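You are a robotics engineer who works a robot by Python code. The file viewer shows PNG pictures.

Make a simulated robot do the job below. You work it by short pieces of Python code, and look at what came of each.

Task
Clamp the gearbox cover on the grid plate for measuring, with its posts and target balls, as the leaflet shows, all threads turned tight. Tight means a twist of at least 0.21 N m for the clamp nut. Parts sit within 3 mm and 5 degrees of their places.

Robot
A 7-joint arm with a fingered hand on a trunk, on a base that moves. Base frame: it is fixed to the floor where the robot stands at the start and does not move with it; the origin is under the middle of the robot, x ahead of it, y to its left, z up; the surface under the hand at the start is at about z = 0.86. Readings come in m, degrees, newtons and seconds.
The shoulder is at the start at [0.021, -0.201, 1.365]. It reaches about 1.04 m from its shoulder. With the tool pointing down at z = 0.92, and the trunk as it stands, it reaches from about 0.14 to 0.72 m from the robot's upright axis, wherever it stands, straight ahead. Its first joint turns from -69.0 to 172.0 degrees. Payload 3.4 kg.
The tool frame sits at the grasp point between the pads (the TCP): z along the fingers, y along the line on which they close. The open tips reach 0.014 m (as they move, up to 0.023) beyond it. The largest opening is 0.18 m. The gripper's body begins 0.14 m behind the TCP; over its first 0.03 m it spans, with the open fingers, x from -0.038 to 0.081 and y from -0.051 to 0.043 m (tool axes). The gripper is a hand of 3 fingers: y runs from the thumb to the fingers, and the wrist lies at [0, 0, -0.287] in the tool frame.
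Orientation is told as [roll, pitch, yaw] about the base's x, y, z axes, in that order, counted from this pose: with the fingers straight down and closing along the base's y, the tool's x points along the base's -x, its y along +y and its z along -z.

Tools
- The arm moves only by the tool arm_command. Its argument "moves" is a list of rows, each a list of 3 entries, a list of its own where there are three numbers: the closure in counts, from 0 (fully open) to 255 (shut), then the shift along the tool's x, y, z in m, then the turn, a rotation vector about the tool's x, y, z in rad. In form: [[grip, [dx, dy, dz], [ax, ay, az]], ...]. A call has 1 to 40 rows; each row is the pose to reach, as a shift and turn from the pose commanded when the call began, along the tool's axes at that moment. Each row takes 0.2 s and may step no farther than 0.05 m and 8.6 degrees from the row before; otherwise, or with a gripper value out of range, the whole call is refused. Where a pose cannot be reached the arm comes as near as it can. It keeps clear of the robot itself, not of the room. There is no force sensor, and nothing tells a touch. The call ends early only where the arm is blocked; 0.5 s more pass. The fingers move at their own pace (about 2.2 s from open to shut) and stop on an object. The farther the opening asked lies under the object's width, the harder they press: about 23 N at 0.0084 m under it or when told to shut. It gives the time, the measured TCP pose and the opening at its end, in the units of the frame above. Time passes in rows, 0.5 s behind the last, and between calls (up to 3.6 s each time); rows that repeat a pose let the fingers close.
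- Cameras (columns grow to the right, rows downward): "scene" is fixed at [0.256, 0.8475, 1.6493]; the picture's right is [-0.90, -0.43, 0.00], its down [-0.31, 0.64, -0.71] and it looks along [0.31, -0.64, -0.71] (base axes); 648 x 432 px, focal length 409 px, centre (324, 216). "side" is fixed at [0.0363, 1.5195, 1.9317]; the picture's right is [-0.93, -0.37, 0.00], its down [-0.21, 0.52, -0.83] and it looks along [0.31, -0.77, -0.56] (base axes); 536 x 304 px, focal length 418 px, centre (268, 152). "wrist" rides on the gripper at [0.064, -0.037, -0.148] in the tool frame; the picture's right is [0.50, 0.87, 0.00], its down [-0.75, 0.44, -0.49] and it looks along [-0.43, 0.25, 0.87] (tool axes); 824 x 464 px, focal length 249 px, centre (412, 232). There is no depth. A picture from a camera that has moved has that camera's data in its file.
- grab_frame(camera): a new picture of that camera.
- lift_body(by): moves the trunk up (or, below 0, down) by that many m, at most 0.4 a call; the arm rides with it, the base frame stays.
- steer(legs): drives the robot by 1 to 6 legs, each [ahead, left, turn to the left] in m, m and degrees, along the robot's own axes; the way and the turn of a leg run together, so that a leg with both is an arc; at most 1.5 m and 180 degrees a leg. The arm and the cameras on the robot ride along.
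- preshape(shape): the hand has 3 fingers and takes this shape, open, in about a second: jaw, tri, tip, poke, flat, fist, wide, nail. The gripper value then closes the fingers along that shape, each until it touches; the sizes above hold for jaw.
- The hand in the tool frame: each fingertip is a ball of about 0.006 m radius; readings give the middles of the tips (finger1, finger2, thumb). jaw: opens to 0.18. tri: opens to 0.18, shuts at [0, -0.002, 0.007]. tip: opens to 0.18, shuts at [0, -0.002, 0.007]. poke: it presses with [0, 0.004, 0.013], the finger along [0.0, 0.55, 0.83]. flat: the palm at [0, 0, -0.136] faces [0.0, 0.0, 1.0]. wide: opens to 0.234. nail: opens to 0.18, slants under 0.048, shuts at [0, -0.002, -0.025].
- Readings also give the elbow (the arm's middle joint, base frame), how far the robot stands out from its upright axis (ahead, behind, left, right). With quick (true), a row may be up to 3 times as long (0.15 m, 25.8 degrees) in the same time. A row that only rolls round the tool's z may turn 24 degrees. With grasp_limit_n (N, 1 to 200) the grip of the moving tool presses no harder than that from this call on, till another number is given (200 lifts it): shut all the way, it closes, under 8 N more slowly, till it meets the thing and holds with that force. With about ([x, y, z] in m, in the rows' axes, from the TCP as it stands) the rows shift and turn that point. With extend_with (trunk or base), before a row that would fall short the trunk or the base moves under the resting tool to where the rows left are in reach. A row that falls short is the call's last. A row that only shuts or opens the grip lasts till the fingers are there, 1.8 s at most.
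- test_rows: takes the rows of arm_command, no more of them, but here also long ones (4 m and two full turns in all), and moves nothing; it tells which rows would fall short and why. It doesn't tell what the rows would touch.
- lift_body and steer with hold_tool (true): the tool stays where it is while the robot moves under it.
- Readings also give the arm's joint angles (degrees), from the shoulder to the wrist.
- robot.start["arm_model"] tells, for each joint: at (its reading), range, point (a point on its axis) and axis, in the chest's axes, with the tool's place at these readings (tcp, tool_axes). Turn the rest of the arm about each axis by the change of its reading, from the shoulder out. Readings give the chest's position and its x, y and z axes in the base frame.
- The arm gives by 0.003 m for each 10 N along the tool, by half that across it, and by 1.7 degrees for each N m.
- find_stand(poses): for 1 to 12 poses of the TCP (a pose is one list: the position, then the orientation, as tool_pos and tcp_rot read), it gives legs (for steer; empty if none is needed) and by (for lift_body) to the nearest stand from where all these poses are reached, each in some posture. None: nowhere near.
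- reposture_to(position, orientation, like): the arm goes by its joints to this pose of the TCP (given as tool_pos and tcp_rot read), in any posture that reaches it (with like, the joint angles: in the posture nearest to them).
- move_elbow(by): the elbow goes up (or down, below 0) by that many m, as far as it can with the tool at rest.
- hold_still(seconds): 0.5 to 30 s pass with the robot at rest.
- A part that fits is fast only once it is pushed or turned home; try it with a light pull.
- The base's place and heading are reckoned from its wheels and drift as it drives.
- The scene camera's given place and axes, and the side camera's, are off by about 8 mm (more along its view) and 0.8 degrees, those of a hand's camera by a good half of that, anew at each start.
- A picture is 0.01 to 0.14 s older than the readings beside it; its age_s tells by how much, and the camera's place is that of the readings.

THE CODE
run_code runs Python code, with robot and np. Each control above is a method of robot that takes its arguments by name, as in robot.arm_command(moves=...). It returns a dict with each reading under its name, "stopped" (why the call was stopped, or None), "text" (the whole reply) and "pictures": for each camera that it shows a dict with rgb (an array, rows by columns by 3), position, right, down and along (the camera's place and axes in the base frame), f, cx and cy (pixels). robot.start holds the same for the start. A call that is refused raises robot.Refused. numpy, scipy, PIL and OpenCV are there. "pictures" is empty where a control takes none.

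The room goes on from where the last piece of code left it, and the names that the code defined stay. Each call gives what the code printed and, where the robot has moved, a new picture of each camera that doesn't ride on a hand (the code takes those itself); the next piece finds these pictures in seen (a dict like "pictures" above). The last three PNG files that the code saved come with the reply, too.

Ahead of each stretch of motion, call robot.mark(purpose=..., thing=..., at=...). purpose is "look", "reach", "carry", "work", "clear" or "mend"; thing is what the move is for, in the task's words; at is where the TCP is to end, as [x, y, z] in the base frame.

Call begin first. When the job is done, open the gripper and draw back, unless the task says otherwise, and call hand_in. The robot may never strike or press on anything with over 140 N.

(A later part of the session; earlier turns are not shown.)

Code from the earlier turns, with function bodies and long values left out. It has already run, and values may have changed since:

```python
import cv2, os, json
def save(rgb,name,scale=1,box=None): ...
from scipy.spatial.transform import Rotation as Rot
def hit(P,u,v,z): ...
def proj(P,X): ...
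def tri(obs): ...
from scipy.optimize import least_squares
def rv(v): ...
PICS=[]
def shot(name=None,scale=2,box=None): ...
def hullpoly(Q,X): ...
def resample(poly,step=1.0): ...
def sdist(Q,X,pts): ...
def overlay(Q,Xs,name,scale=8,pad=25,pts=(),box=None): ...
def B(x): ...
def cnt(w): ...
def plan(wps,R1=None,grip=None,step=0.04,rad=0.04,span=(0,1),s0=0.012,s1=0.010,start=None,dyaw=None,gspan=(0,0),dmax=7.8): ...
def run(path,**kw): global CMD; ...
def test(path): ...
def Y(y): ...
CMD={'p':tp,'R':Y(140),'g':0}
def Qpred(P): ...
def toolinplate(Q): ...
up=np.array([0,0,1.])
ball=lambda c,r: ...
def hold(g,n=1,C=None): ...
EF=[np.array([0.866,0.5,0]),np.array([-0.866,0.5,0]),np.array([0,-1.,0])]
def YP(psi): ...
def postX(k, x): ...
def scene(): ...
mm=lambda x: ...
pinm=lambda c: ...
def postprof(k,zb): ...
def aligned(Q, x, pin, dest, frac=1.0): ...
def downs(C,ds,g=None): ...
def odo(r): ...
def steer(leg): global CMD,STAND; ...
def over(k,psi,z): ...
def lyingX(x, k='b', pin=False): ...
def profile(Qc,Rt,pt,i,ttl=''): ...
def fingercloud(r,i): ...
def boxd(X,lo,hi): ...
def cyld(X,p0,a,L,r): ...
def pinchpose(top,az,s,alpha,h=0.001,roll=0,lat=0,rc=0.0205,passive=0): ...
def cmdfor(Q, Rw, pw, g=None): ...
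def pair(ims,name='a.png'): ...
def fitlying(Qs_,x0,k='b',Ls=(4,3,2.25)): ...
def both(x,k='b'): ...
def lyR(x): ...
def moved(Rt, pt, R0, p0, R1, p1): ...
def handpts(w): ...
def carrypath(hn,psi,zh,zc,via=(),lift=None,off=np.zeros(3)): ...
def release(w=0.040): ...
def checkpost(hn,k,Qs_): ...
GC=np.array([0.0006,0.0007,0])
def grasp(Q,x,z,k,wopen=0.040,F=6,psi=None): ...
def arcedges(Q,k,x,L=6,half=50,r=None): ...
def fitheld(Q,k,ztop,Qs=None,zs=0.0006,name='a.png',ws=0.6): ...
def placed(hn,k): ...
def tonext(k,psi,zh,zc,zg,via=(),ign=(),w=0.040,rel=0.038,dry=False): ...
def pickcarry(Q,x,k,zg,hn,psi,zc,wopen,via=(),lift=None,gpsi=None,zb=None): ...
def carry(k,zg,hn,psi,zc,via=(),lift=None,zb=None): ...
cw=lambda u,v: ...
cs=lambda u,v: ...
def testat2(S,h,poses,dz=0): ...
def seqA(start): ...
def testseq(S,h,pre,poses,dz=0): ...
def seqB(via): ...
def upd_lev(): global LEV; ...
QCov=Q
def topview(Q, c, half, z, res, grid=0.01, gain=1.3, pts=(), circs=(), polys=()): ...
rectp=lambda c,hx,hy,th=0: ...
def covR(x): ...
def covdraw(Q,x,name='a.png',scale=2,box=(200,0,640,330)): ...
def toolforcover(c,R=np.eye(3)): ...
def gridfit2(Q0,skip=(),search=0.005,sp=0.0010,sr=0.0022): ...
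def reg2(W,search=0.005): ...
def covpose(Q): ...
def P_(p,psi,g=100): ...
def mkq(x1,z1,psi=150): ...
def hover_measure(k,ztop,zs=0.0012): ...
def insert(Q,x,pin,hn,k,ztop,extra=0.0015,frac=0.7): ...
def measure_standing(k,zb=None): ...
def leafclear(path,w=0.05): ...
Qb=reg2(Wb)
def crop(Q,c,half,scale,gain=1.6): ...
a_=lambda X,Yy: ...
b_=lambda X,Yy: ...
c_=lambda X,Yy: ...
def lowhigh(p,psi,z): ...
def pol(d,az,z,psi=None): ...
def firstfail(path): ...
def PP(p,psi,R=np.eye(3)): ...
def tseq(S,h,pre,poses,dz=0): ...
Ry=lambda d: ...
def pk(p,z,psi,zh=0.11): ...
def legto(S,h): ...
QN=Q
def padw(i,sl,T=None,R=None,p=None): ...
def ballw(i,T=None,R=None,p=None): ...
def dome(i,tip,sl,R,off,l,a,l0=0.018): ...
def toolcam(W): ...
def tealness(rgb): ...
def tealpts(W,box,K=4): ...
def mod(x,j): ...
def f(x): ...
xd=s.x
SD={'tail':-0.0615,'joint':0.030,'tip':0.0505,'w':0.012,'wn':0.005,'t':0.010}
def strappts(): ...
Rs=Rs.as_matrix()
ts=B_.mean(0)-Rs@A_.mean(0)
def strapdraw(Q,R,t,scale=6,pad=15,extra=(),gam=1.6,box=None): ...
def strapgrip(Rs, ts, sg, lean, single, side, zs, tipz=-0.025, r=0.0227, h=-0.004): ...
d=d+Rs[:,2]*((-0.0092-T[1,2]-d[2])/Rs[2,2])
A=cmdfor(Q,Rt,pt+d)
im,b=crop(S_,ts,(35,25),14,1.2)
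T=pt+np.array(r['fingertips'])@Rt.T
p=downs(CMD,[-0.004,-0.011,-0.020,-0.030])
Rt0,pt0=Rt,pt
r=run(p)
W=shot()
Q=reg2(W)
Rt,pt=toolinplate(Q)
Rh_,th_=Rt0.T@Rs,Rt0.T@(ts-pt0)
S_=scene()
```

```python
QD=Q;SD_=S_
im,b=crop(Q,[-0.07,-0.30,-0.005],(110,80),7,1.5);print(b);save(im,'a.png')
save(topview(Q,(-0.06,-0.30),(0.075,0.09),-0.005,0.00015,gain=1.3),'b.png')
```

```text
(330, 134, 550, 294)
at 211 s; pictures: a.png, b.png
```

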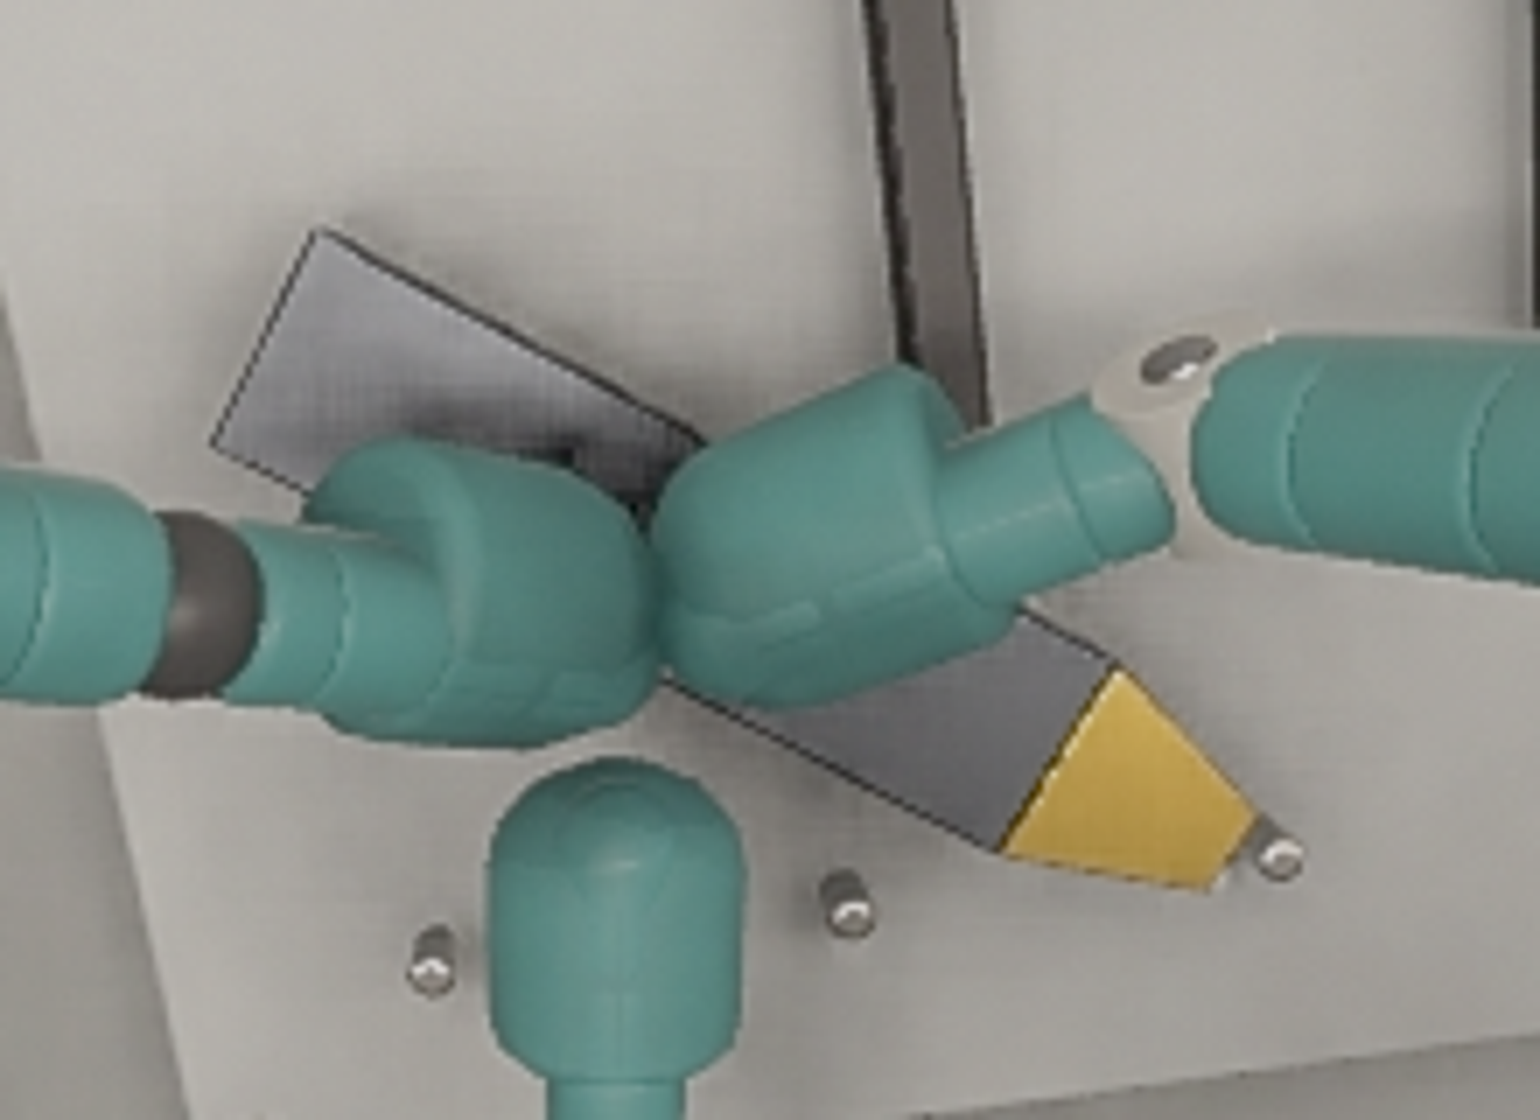

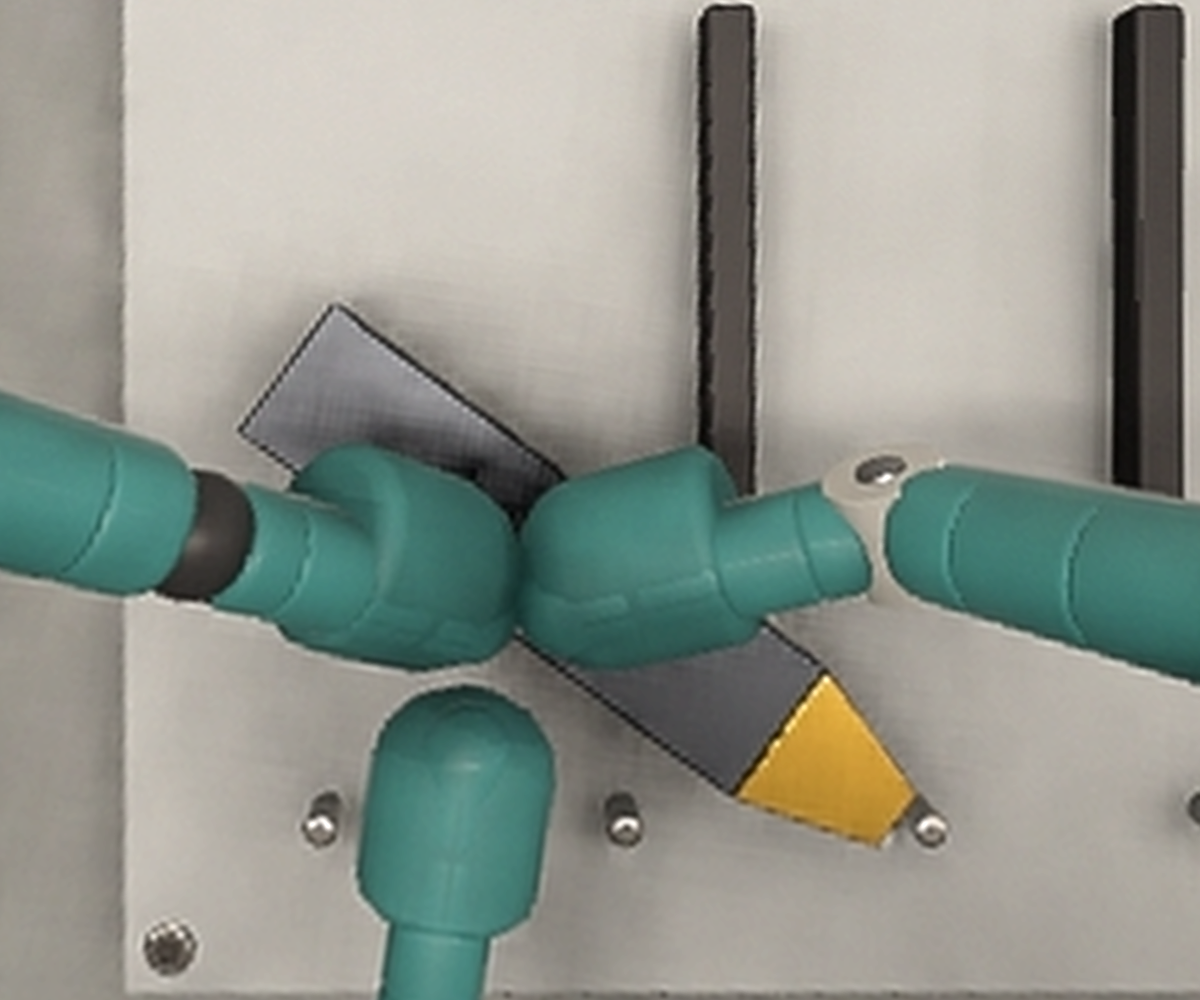

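```python
ims=[]
for Qq in (Qb,QN,QCov):
    im,b=crop(Qq,[-0.07,-0.381,-0.012],(20,20),14,2.0);print(b);ims.append(im)
pair(ims,'a.png')
Pd={'t+':(318,228),'t-':(210,445),'j+':(1120,665),'j-':(997,853),'n-':(1212,892)}
Md={'t+':[-.0615,.012,0],'t-':[-.0615,-.012,0],'j+':[.03,.012,0],'j-':[.03,-.012,0],'n-':[.0505,-.005,0]}
def fd(x):
    R=Rot.from_euler('xyz',x[3:],degrees=True).as_matrix()
    return np.concatenate([proj(QD,R@Md[k]+x[:3]*0.001)-(np.array(Pd[k])/7+[330,134]) for k in Pd])
s=least_squares(fd,[-77,-303,-5,0,0,-127]);print(s.x,np.round(s.fun,2))
Rs=Rot.from_euler('xyz',s.x[3:],degrees=True).as_matrix();ts=s.x[:3]*0.001
save(strapdraw(SD_,Rs,ts,16,12,gam=1.4),'b.png')
```

```text
(692, 88, 732, 128)
(514, 138, 554, 178)
(509, 250, 549, 290)
[ -76.1775 -302.1177   -3.3309    0.6359   -3.8857 -126.0438] [-0.51  0.    0.54 -0.07  0.39 -0.7   0.33  0.71 -0.75  0.08]
at 211 s; pictures: a.png, b.png
```

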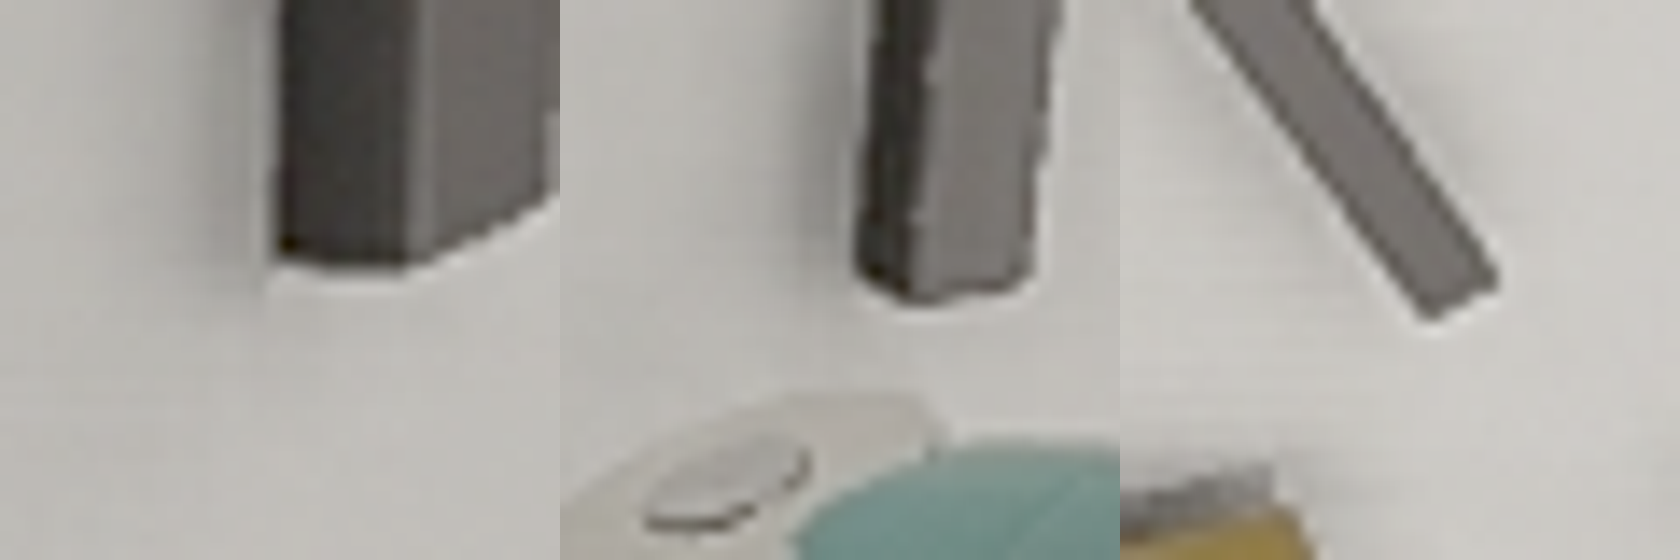

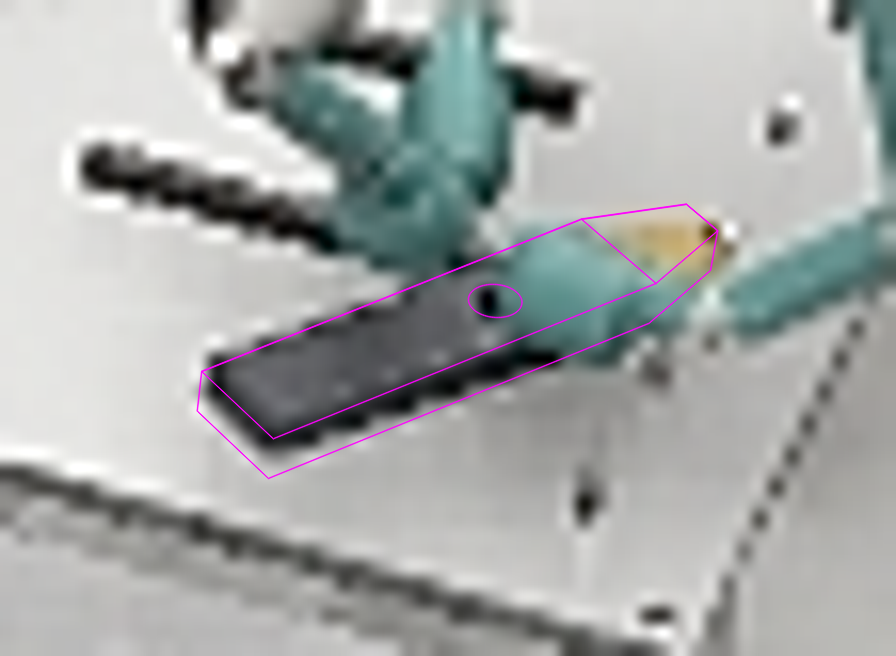

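```python
X,e=tri([(Qb,692+415/14,88+265/14),(QN,514+(915-560)/14,138+300/14),(QCov,509+(1430-1120)/14,250+322/14)]);print('rail2 top corner',X*1000,e)
X,e=tri([(Qb,692+275/14,88+255/14),(QN,514+(857-560)/14,138+272/14)]);print('rail2 bottom corner',X*1000,e)
s=least_squares(lambda y:fd(np.r_[y[:2],-5,0,0,y[2]]),[-77,-303,-127]);print(s.x,np.round(s.fun,2))
Rs=Rot.from_euler('z',s.x[2],degrees=True).as_matrix();ts=np.r_[s.x[:2],-5]*0.001
pair([strapdraw(SD_,Rs,ts,16,12,gam=1.4),strapdraw(QD,Rs,ts,6,10)],'b.png')
```

```text
rail2 top corner [ -68.8129 -381.7675   -5.9331] [array([0.5, 0.3]), array([-0.5, -0.3]), array([ 0.1, -0.1])]
rail2 bottom corner [ -69.4194 -382.7658  -15.048 ] [array([-0.2,  0.4]), array([ 0.2, -0.3])]
[ -77.0239 -302.9324 -126.5247] [ 0.67  0.37  1.14  0.58  0.03 -0.59  0.19  0.21 -2.17 -0.97]
at 211 s; pictures: b.png
```

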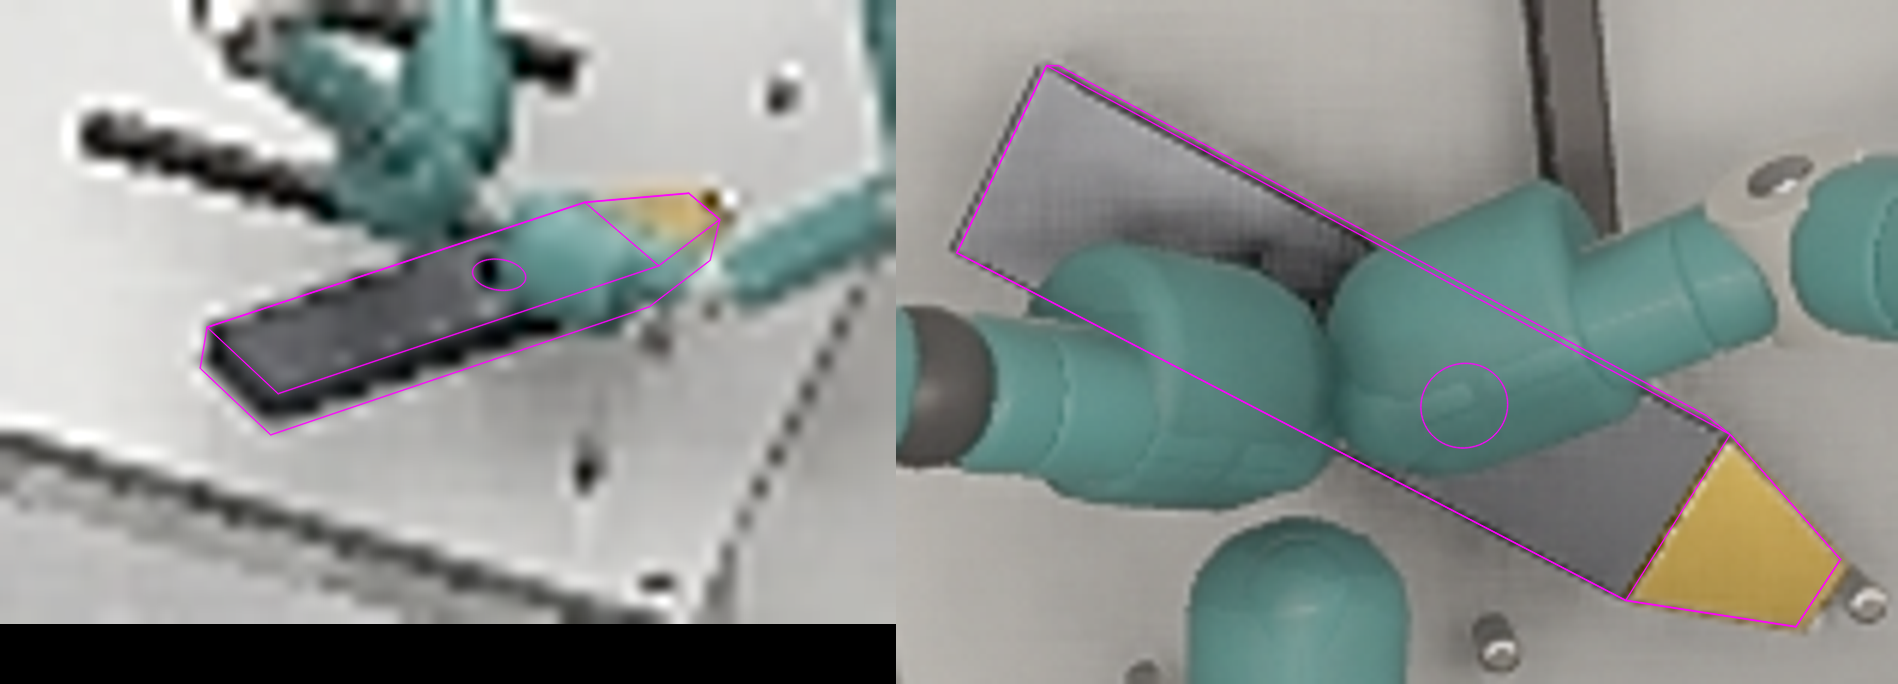

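```python
SD.update(tail=-0.062,tip=0.052)
def flatgrip(Rs,ts,sg,side,zt,off=0.006,tipz=-0.025):
    ax=Rs[:,0]*[1,1,0];ax/=np.linalg.norm(ax);lat=np.cross(up,ax)*side
    psi=np.degrees(np.arctan2(lat[1],lat[0]))+90;R=Y(psi)
    c=ts+ax*sg-lat*off;c[2]=zt
    return R,c-R@(GC+up*tipz),psi
R1,p1,psi=flatgrip(Rs,ts,0.002,-1,-0.009);print(psi,p1)
for rr_ in (0.029,0.024,0.02):
    T=p1+(np.array(EF)*rr_+up*-0.025+GC)@R1.T;print(np.round(T*1000,1).tolist(),np.round((T-ts)@Rs*1000,1).tolist())
A=cmdfor(QD,R1,p1+0.016*up)
p=plan([A['p']+0.014*up,A['p']],A['R'],cnt(0.046),step=0.016,s0=0.012,s1=0.005,span=(0,0.75),gspan=(0,0.01),rad=0.01)
print(len(p),test(p+downs(p[-1],[0.016])))
nxt=[PP(p1+0.08*up,psi),PP([-0.04,-0.2,0.07],160),PP([0,-0.1,0.06],90),PP([0,-0.1,0.025],90)]
print(firstfail(p+downs(p[-1],[0.016])+nxt))
```

```text
233.4753138627759 [-0.0743 -0.3082 -0.034 ]
[[-46.8, -296.6, -9.0], [-76.7, -336.9, -9.0], [-96.7, -290.9, -9.0]] [[-23.1, 20.5, -4.0], [27.1, 20.5, -4.0], [2.0, -23.0, -4.0]]
[[-51.4, -298.6, -9.0], [-76.1, -332.0, -9.0], [-92.7, -293.8, -9.0]] [[-18.8, 18.0, -4.0], [22.8, 18.0, -4.0], [2.0, -18.0, -4.0]]
[[-55.0, -300.1, -9.0], [-75.7, -328.0, -9.0], [-89.5, -296.2, -9.0]] [[-15.3, 16.0, -4.0], [19.3, 16.0, -4.0], [2.0, -14.0, -4.0]]
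14 every row is in reach
fingertips at the last pose, as now bent (base frame): [[0.456, -0.245, 0.873], [0.444, -0.266, 0.873], [0.443, -0.247, 0.873]]
(None, '')
at 211 s; pictures: scene, side
```

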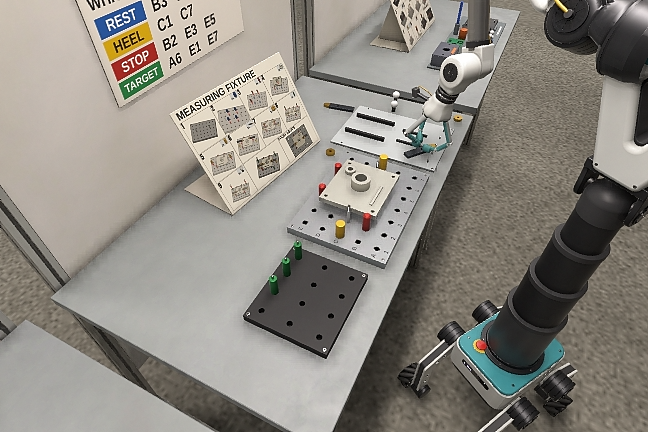

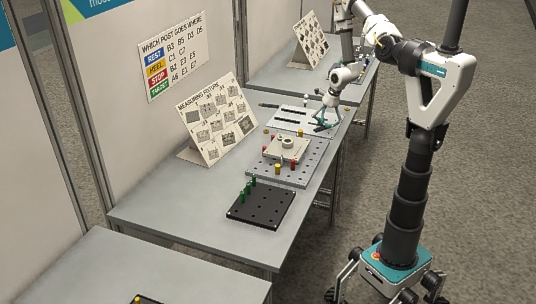

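```python
robot.mark(purpose='mend',thing='clamp strap',at=[float(a) for a in B(p1)])
r=run(p);print(r['fingertips'],r["joints allow a turn about the tool's z of"])
W=shot('a.png',2);Q=reg2(W);Rt,pt=toolinplate(Q);T=pt+np.array(r['fingertips'])@Rt.T
print(np.round(T*1000,1),np.round((T-ts)@Rs*1000,1))
save(strapdraw(Q,Rs,ts,6,30),'b.png')
```

```text
t 215.4 pos [0.4466, -0.2478, 0.864] rot [-1.3, 0.1, -127.1] w 0.0468 q [4.7, 117.4, -96.7, 119.5, -51.2, -2.0, -127.9] stopped None
  rows 14 read-cmd mm [-2.6 -0.1 -0.8] deg [ 0.1   0.63 -0.43]
[[0.0245, 0.014, -0.0249], [-0.0265, 0.0155, -0.0252], [0.0002, -0.0303, -0.0246]] [360.0, -70.0]
no holes
tool in plate mm [ -74.08 -305.79  -18.11] cmd [ -71.21 -305.61  -17.52] rpy [  -1.26    0.05 -126.65]
[[ -47.8 -294.8    6.5]
 [ -77.  -336.6    6.7]
 [ -97.8 -287.9    7.1]] [[-23.9  18.7  11.5]
 [ 27.1  20.1  11.7]
 [  0.3 -25.7  12.1]]
at 215 s; pictures: scene, side, a.png, b.png
```

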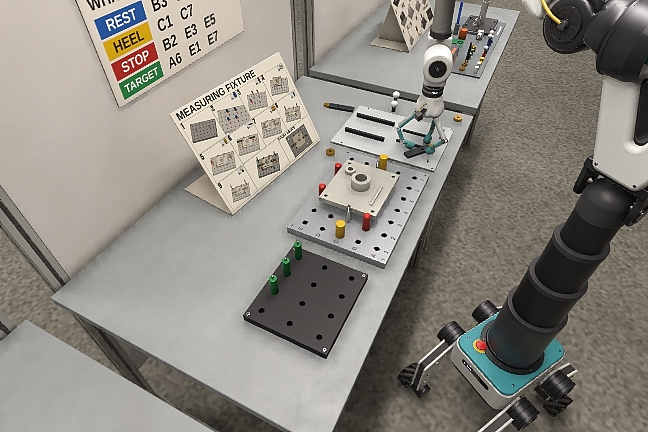

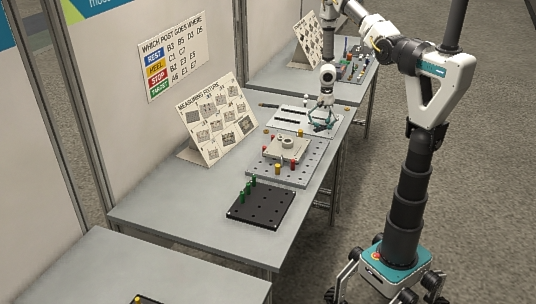

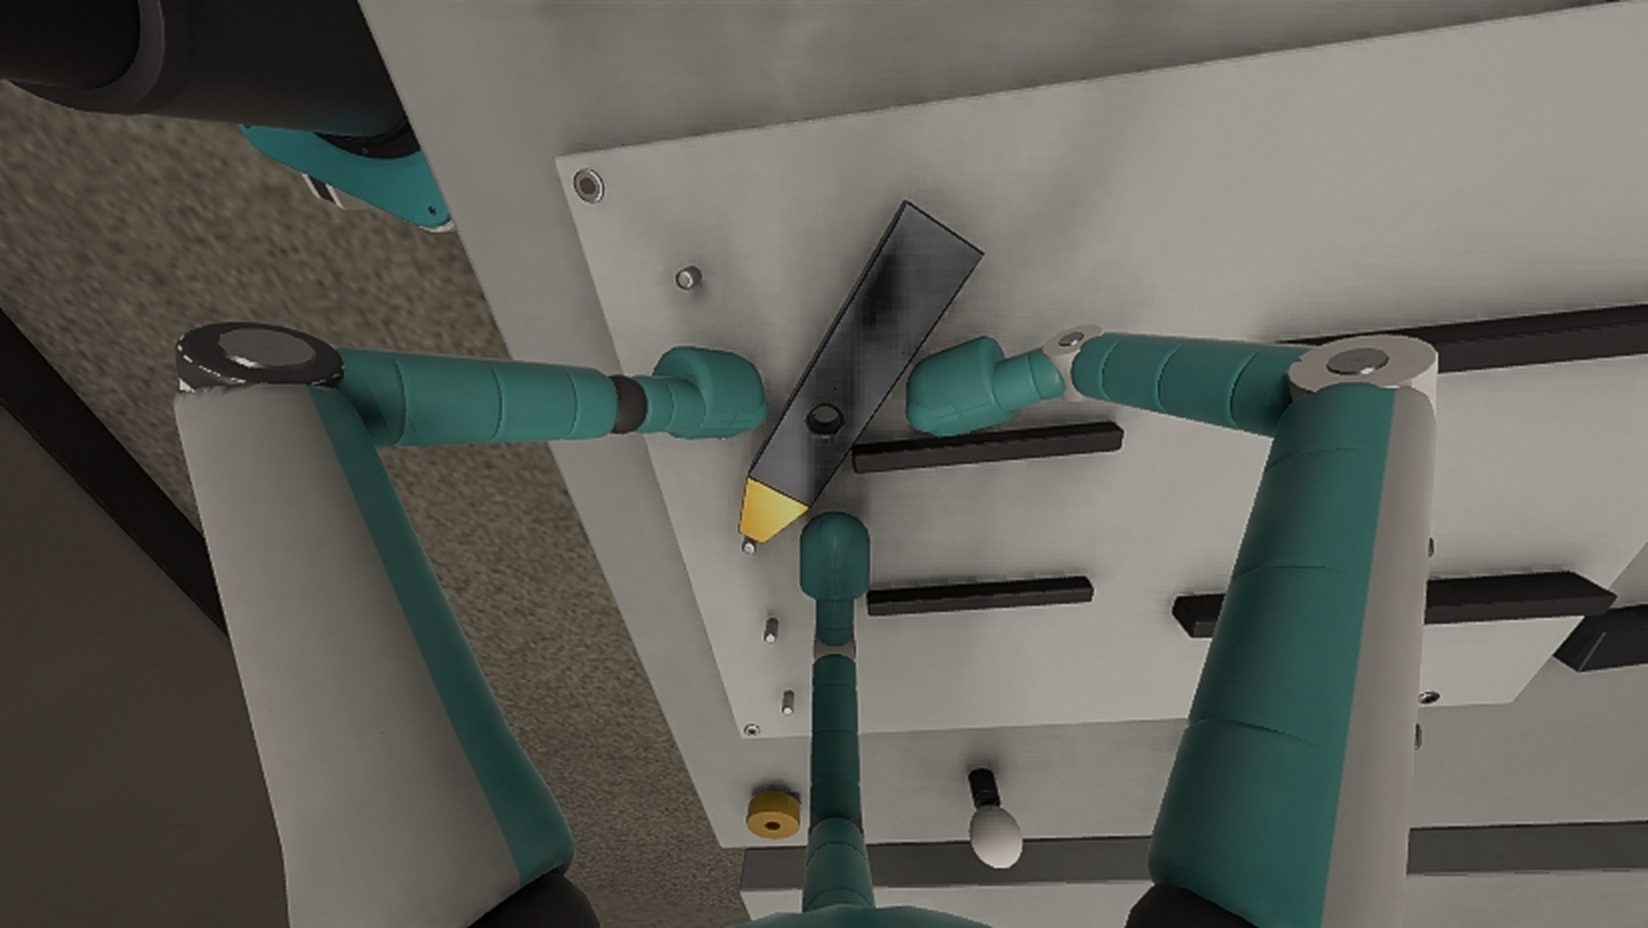

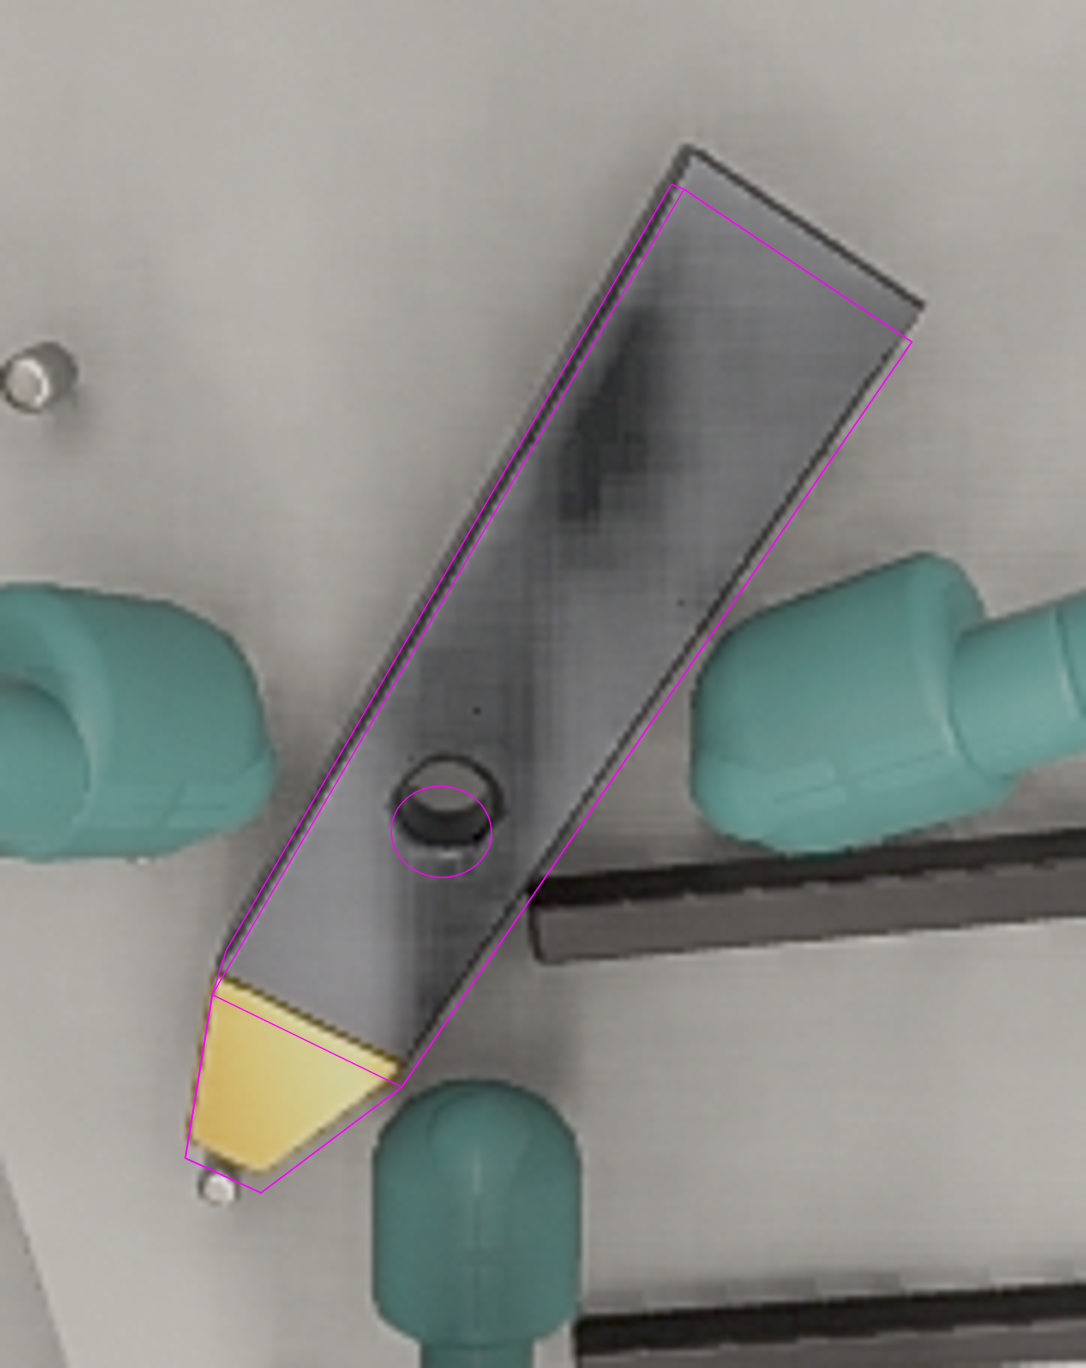

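```python
def silh(Q,X,L=3.0,step=1.0,thr=30):
    p,nm=resample(hullpoly(Q,X),step);ts_=np.arange(-L,L+.01,0.25)
    uv=(p[:,None,:]+nm[:,None,:]*ts_[None,:,None]-0.5).astype(np.float32)
    C=cv2.remap(np.asarray(Q['rgb']).astype(np.float32),uv[...,0],uv[...,1],cv2.INTER_LINEAR);out=[]
    for i in range(len(p)):
        if tealness(C[i]).max()>0.06: continue
        co=C[i,-3:].mean(0);d=np.linalg.norm(C[i]-co,axis=1)
        if d[-4:].max()>14 or d.max()<thr: continue
        n=np.where(d>thr*0.8)[0][-1];pk_=d[max(0,n-6):n+1].max();n=np.where(d>0.5*pk_)[0][-1]
        if n<len(ts_)-1: out.append(p[i]+nm[i]*(ts_[n]+0.25*(d[n]-0.5*pk_)/(d[n]-d[n+1])))
    return np.array(out).reshape(-1,2)
def fitstrap(Qs_,R0,t0,sig=(0.003,0.003,0.001,0.3,0.3,3),Ls=(6,4,2.5,2.5),wts=None,dims=False):
    x=np.zeros(6);sig=np.array(sig,float);sc=np.array([.001]*3+[1]*3)
    pose=lambda x:(R0@rv(np.radians(x[3:])),t0+x[:3]*0.001)
    for L in Ls:
        R,t=pose(x);E=[silh(Q,strappts()@R.T+t,L if Q['f']<300 else 2.25) for Q in Qs_]
        def f(x):
            R,t=pose(x);X=strappts()@R.T+t
            return np.concatenate([sdist(Q,X,e)*(1 if Q['f']<300 else 0.6) for Q,e in zip(Qs_,E) if len(e)]+[np.repeat(x*sc/sig,16)*0.25])
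        s=least_squares(f,x,loss='cauchy',f_scale=0.5,jac='3-point');x=s.x
    R,t=pose(x);print('strap',np.round(t*1000,2),np.round(Rot.from_matrix(R).as_euler('xyz',degrees=True),2),'res',np.round(np.median(np.abs(s.fun[:len(E[0])])),2),[len(e) for e in E])
    return R,t
QH=Q
R2,t2=fitstrap([Q],Rs,ts+[0.0,0.003,0],sig=(0.005,0.005,0.003,0.5,0.5,3))
R3,t3=fitstrap([Q],R2,t2*[1,1,0]+[0,0,-0.005],sig=(0.005,0.005,0.0002,0.2,0.2,3))
pair([strapdraw(Q,R2,t2,5,10),strapdraw(Q,R3,t3,5,10)],'b.png')
print(np.round((T-t2)@R2*1000,1),np.round((T-t3)@R3*1000,1))
```

```text
strap [ -76.09 -299.8    -4.34] [   0.31    0.05 -126.67] res 0.14 [423]
strap [ -76.02 -299.85   -4.72] [   0.32    0.   -126.68] res 0.16 [423]
[[-20.9  19.8  10.7]
 [ 30.1  21.3  11. ]
 [  3.4 -24.5  11.6]] [[-20.9  19.7  11.1]
 [ 30.1  21.2  11.3]
 [  3.4 -24.6  12. ]]
at 215 s; pictures: b.png
```

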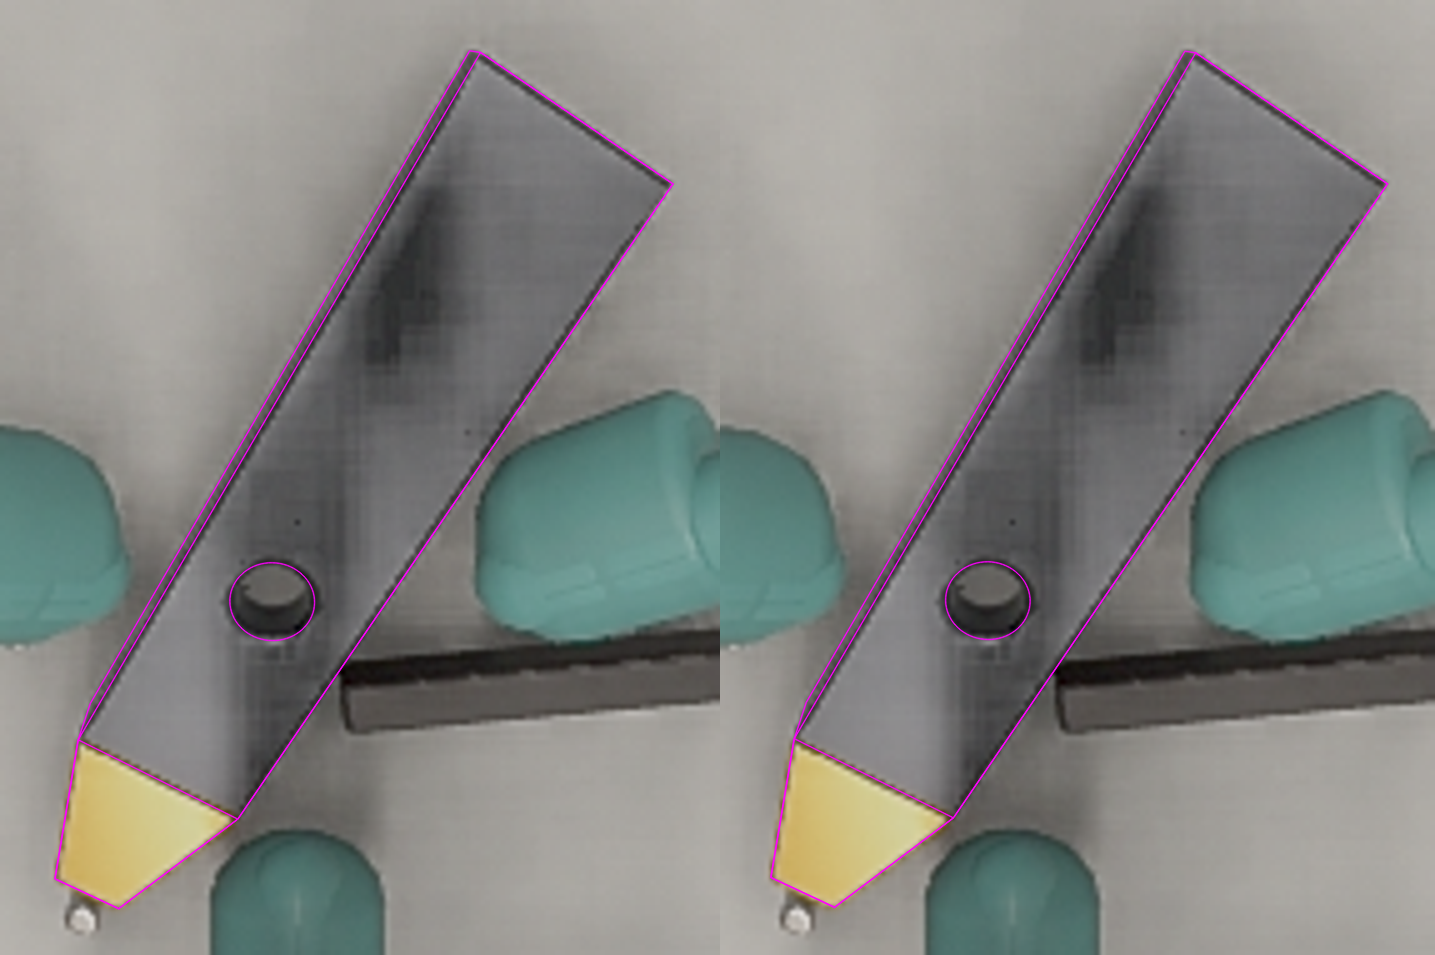

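```python
uv=proj(Q,strappts()@R2.T+t2);bx=(int(uv[:,0].min()-10),int(uv[:,1].min()-10))
for a,b in ((342,684),(352,733)): print(np.round((hit(Q,bx[0]+a/5,bx[1]+b/5,t2[2]-0.001)-t2)@R2*1000,1))
Rs,ts=R3,t3
R1,p1,psi=flatgrip(Rs,ts,0.0015,-1,ts[2]-0.0045,off=0.0062)
A=cmdfor(Q,R1,p1);print((p1-pt)*1000)
p=plan([A['p']+0.009*up,A['p']],A['R'],step=0.006,s0=0.006,s1=0.002,span=(0,0.4),rad=0.002);print(len(p),test(p).split('\n')[0])
r=run(p);print(r['fingertips'])
W=shot();Q=Qpred(W);Rt,pt=toolinplate(Q);T=pt+(np.array(r['fingertips'])+GC)@Rt.T
R2,t2=fitstrap([Q],Rs,ts,sig=(0.005,0.005,0.003,0.5,0.5,3))
print(np.round((T-t2)@R2*1000,1))
save(strapdraw(Q,R2,t2,5,30),'b.png')
```

```text
[ 5.7 13.6 -1.1]
[11.2 18.5 -1.1]
[  1.2221   0.9728 -16.1159]
4 every row is in reach
t 216.8 pos [0.4467, -0.2469, 0.8501] rot [0.0, -0.1, -127.0] w 0.046 q [-3.9, 115.1, -91.1, 119.1, -48.9, -6.6, -127.7] stopped None
  rows 4 read-cmd mm [-3.7 -0.1  1.4] deg [-0.03  0.68 -0.32]
[[0.0245, 0.014, -0.0249], [-0.0265, 0.0155, -0.0252], [-0.0001, -0.0294, -0.0247]]
strap [ -75.89 -300.17   -4.04] [   0.51   -0.01 -126.62] res 0.1 [395]
[[-23.1  19.6  -3.5]
 [ 27.9  21.1  -3.1]
 [  1.5 -23.8  -3.3]]
at 217 s; pictures: scene, side, b.png
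```

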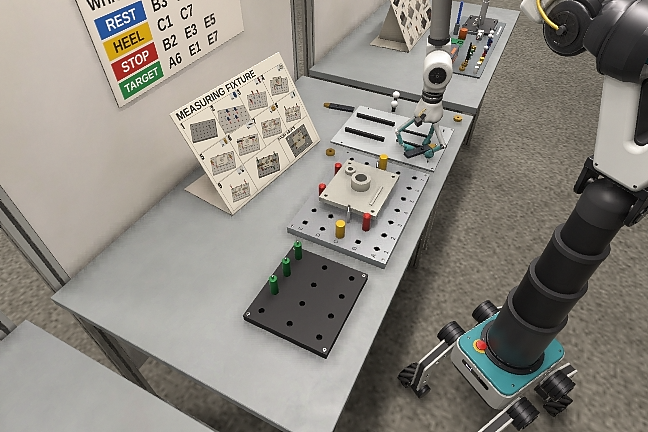

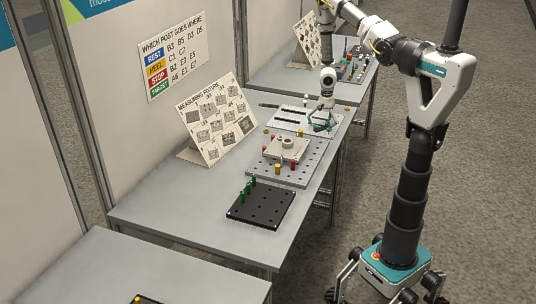

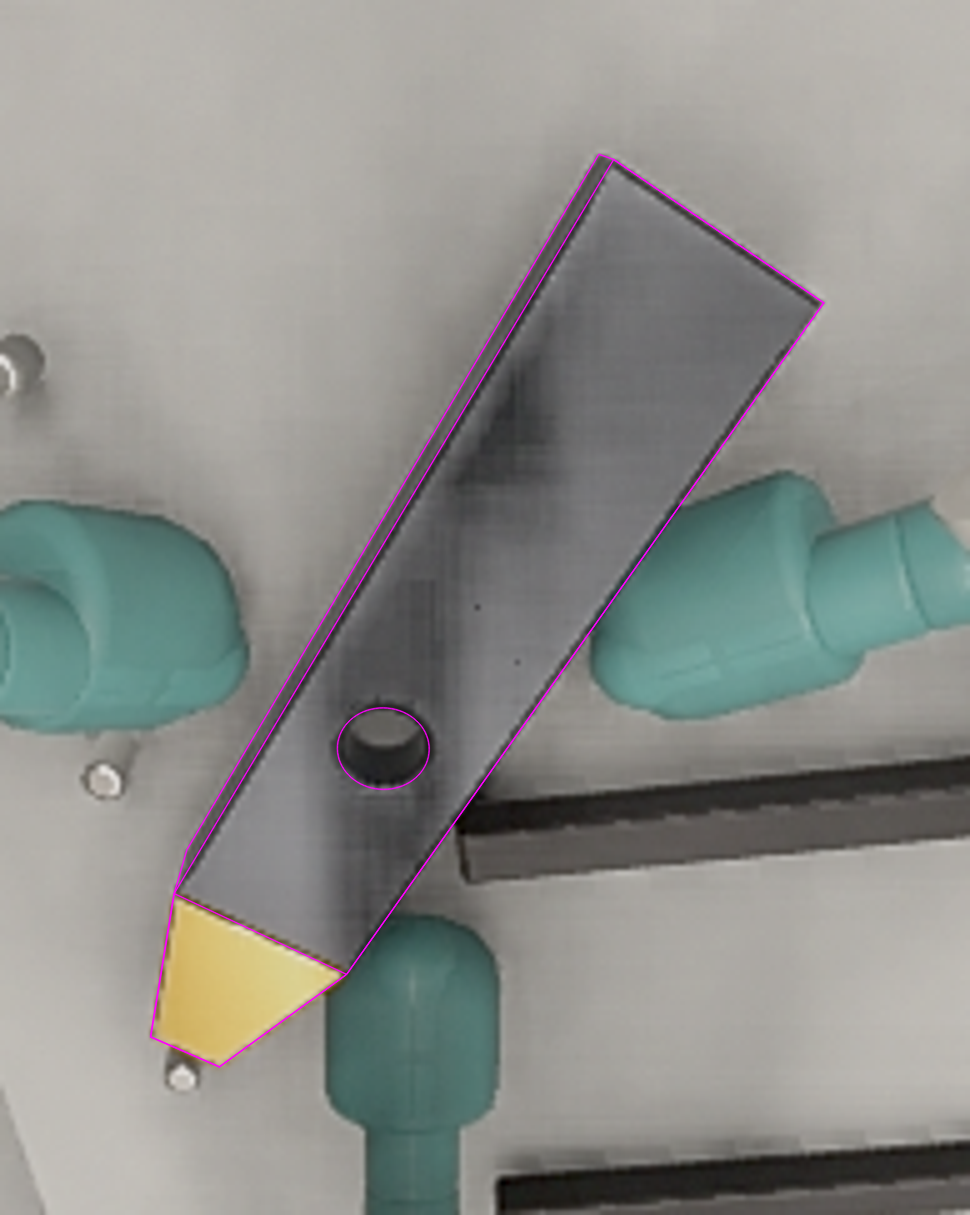

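```python
Rs,ts=R2,t2
r=run(hold(255),grasp_limit_n=18);print(r['fingertips'])
W=shot();Q=Qpred(W);Rt,pt=toolinplate(Q);T=pt+(np.array(r['fingertips'])+GC)@Rt.T
R2,t2=fitstrap([Q],Rs,ts,sig=(0.005,0.005,0.003,3,3,3))
print(np.round((T-t2)@R2*1000,1))
save(strapdraw(Q,R2,t2,5,30),'b.png')
```

```text
t 217.7 pos [0.4468, -0.2475, 0.8506] rot [0.0, -0.1, -127.0] w 0.0299 q [-3.7, 115.1, -91.2, 119.2, -49.0, -6.5, -127.6] stopped None
  rows 1 read-cmd mm [-3.6 -0.7  1.9] deg [-0.03  0.68 -0.32]
[[0.0185, 0.0112, -0.0243], [-0.0184, 0.0112, -0.0238], [-0.0002, -0.0227, -0.026]]
strap [ -77.   -300.31   -3.57] [   1.16    0.07 -127.13] res 0.09 [346]
[[-17.1  17.1  -3.7]
 [ 19.8  17.4  -4. ]
 [  2.  -16.6  -1.2]]
at 218 s; pictures: scene, side, b.png
```

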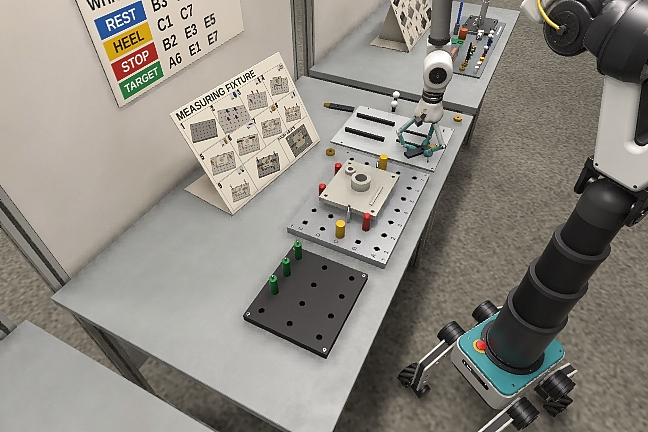

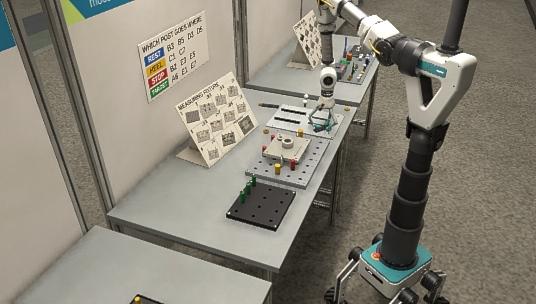

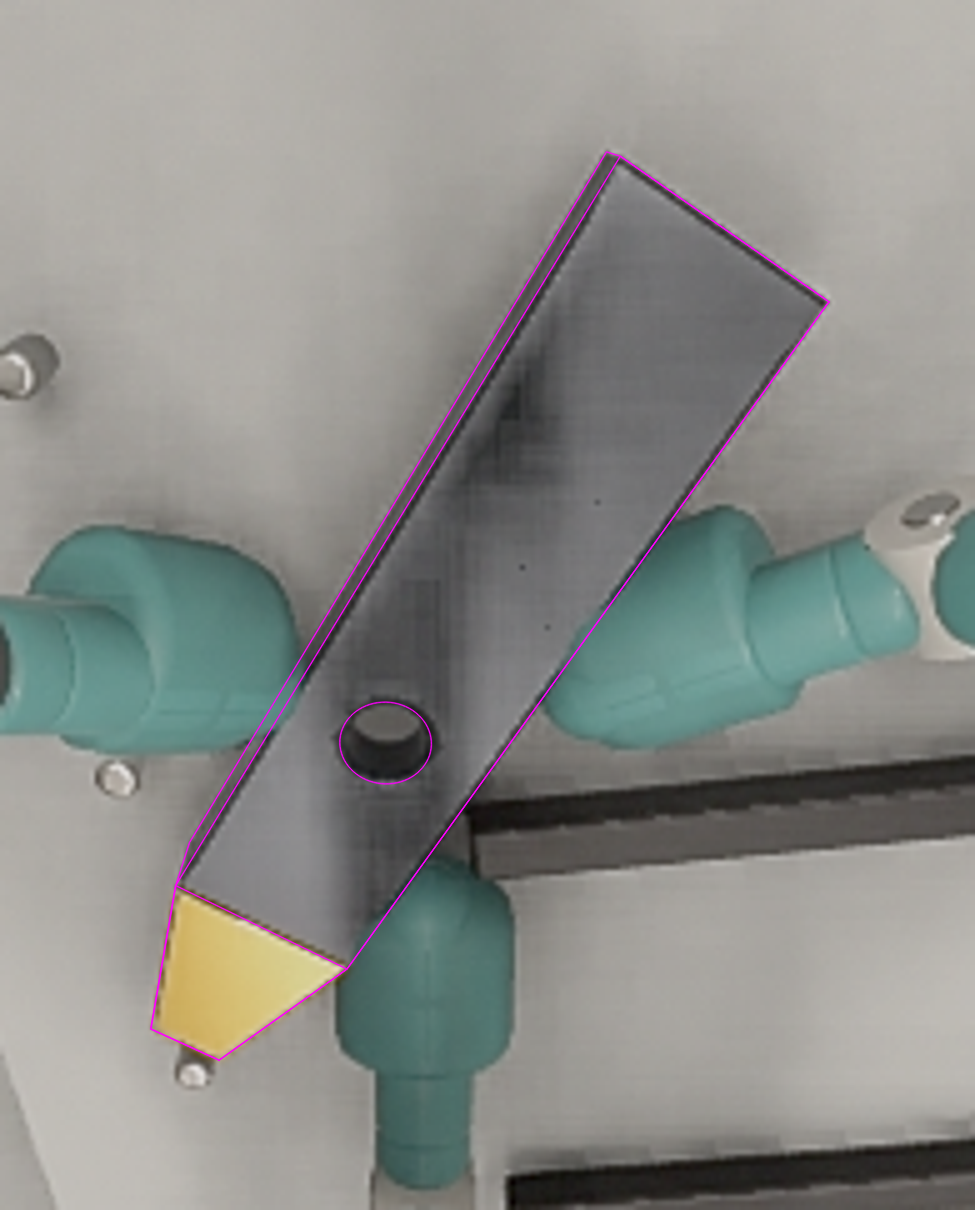

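```python
def fittip(W,i,T0,sl0,show=None,keep=None):
    C=toolcam(W);E=tealpts(C,(330,150,510,310));x=np.array([T0@EF[i]*1000,T0[2]*1000,sl0])
    def mod(x):
        tip=EF[i]*x[0]*0.001+up*x[1]*0.001+GC
        return dome(i,tip,np.radians(x[2]),*(xd[:4]*0.001)),ball(tip,xd[4]*0.001),tip
    for L in (3,1.5,1.0):
        D,Bl,tip=mod(x);d=np.minimum(sdist(C,D,E),sdist(C,Bl,E));t=proj(C,tip);back=proj(C,D[:36].mean(0));dirn=(t-back)/np.linalg.norm(t-back)
        e=E[(np.abs(d)<L)&((E-back)@dirn>-3)]
        def f(x):
            D,Bl,_=mod(x);return np.minimum(sdist(C,D,e),sdist(C,Bl,e))
        s=least_squares(f,x,loss='cauchy',f_scale=0.3,jac='3-point');x=s.x
    if show is not None: show.append(overlay(C,list(mod(x)[:2]),None,8,8))
    return np.round(x,2),round(np.median(np.abs(s.fun)),2),len(e)
sh=[]
for Wq in PICS[-3:]:
    print([fittip(Wq,i,np.array(Wq['tips'][i]),[67,65,43][i],sh if i==2 else None) for i in range(3)])
pair(sh,'a.png')
```

```text
[(array([ 28.89, -25.7 ,  69.2 ]), np.float64(0.11), 147), (array([ 32.68, -19.98,  61.73]), np.float64(0.21), 122), (array([ 29.74, -25.23,  41.15]), np.float64(0.1), 144)]
[(array([ 28.86, -25.06,  67.53]), np.float64(0.1), 114), (array([ 33.15, -20.22,  61.37]), np.float64(0.26), 99), (array([ 29.25, -26.22,  41.65]), np.float64(0.12), 145)]
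[(array([ 21.81, -25.78,  71.28]), np.float64(0.1), 88), (array([ 19.86, -31.03,  81.45]), np.float64(0.15), 64), (array([ 22.62, -25.72,  44.79]), np.float64(0.14), 142)]
at 218 s; pictures: a.png
```

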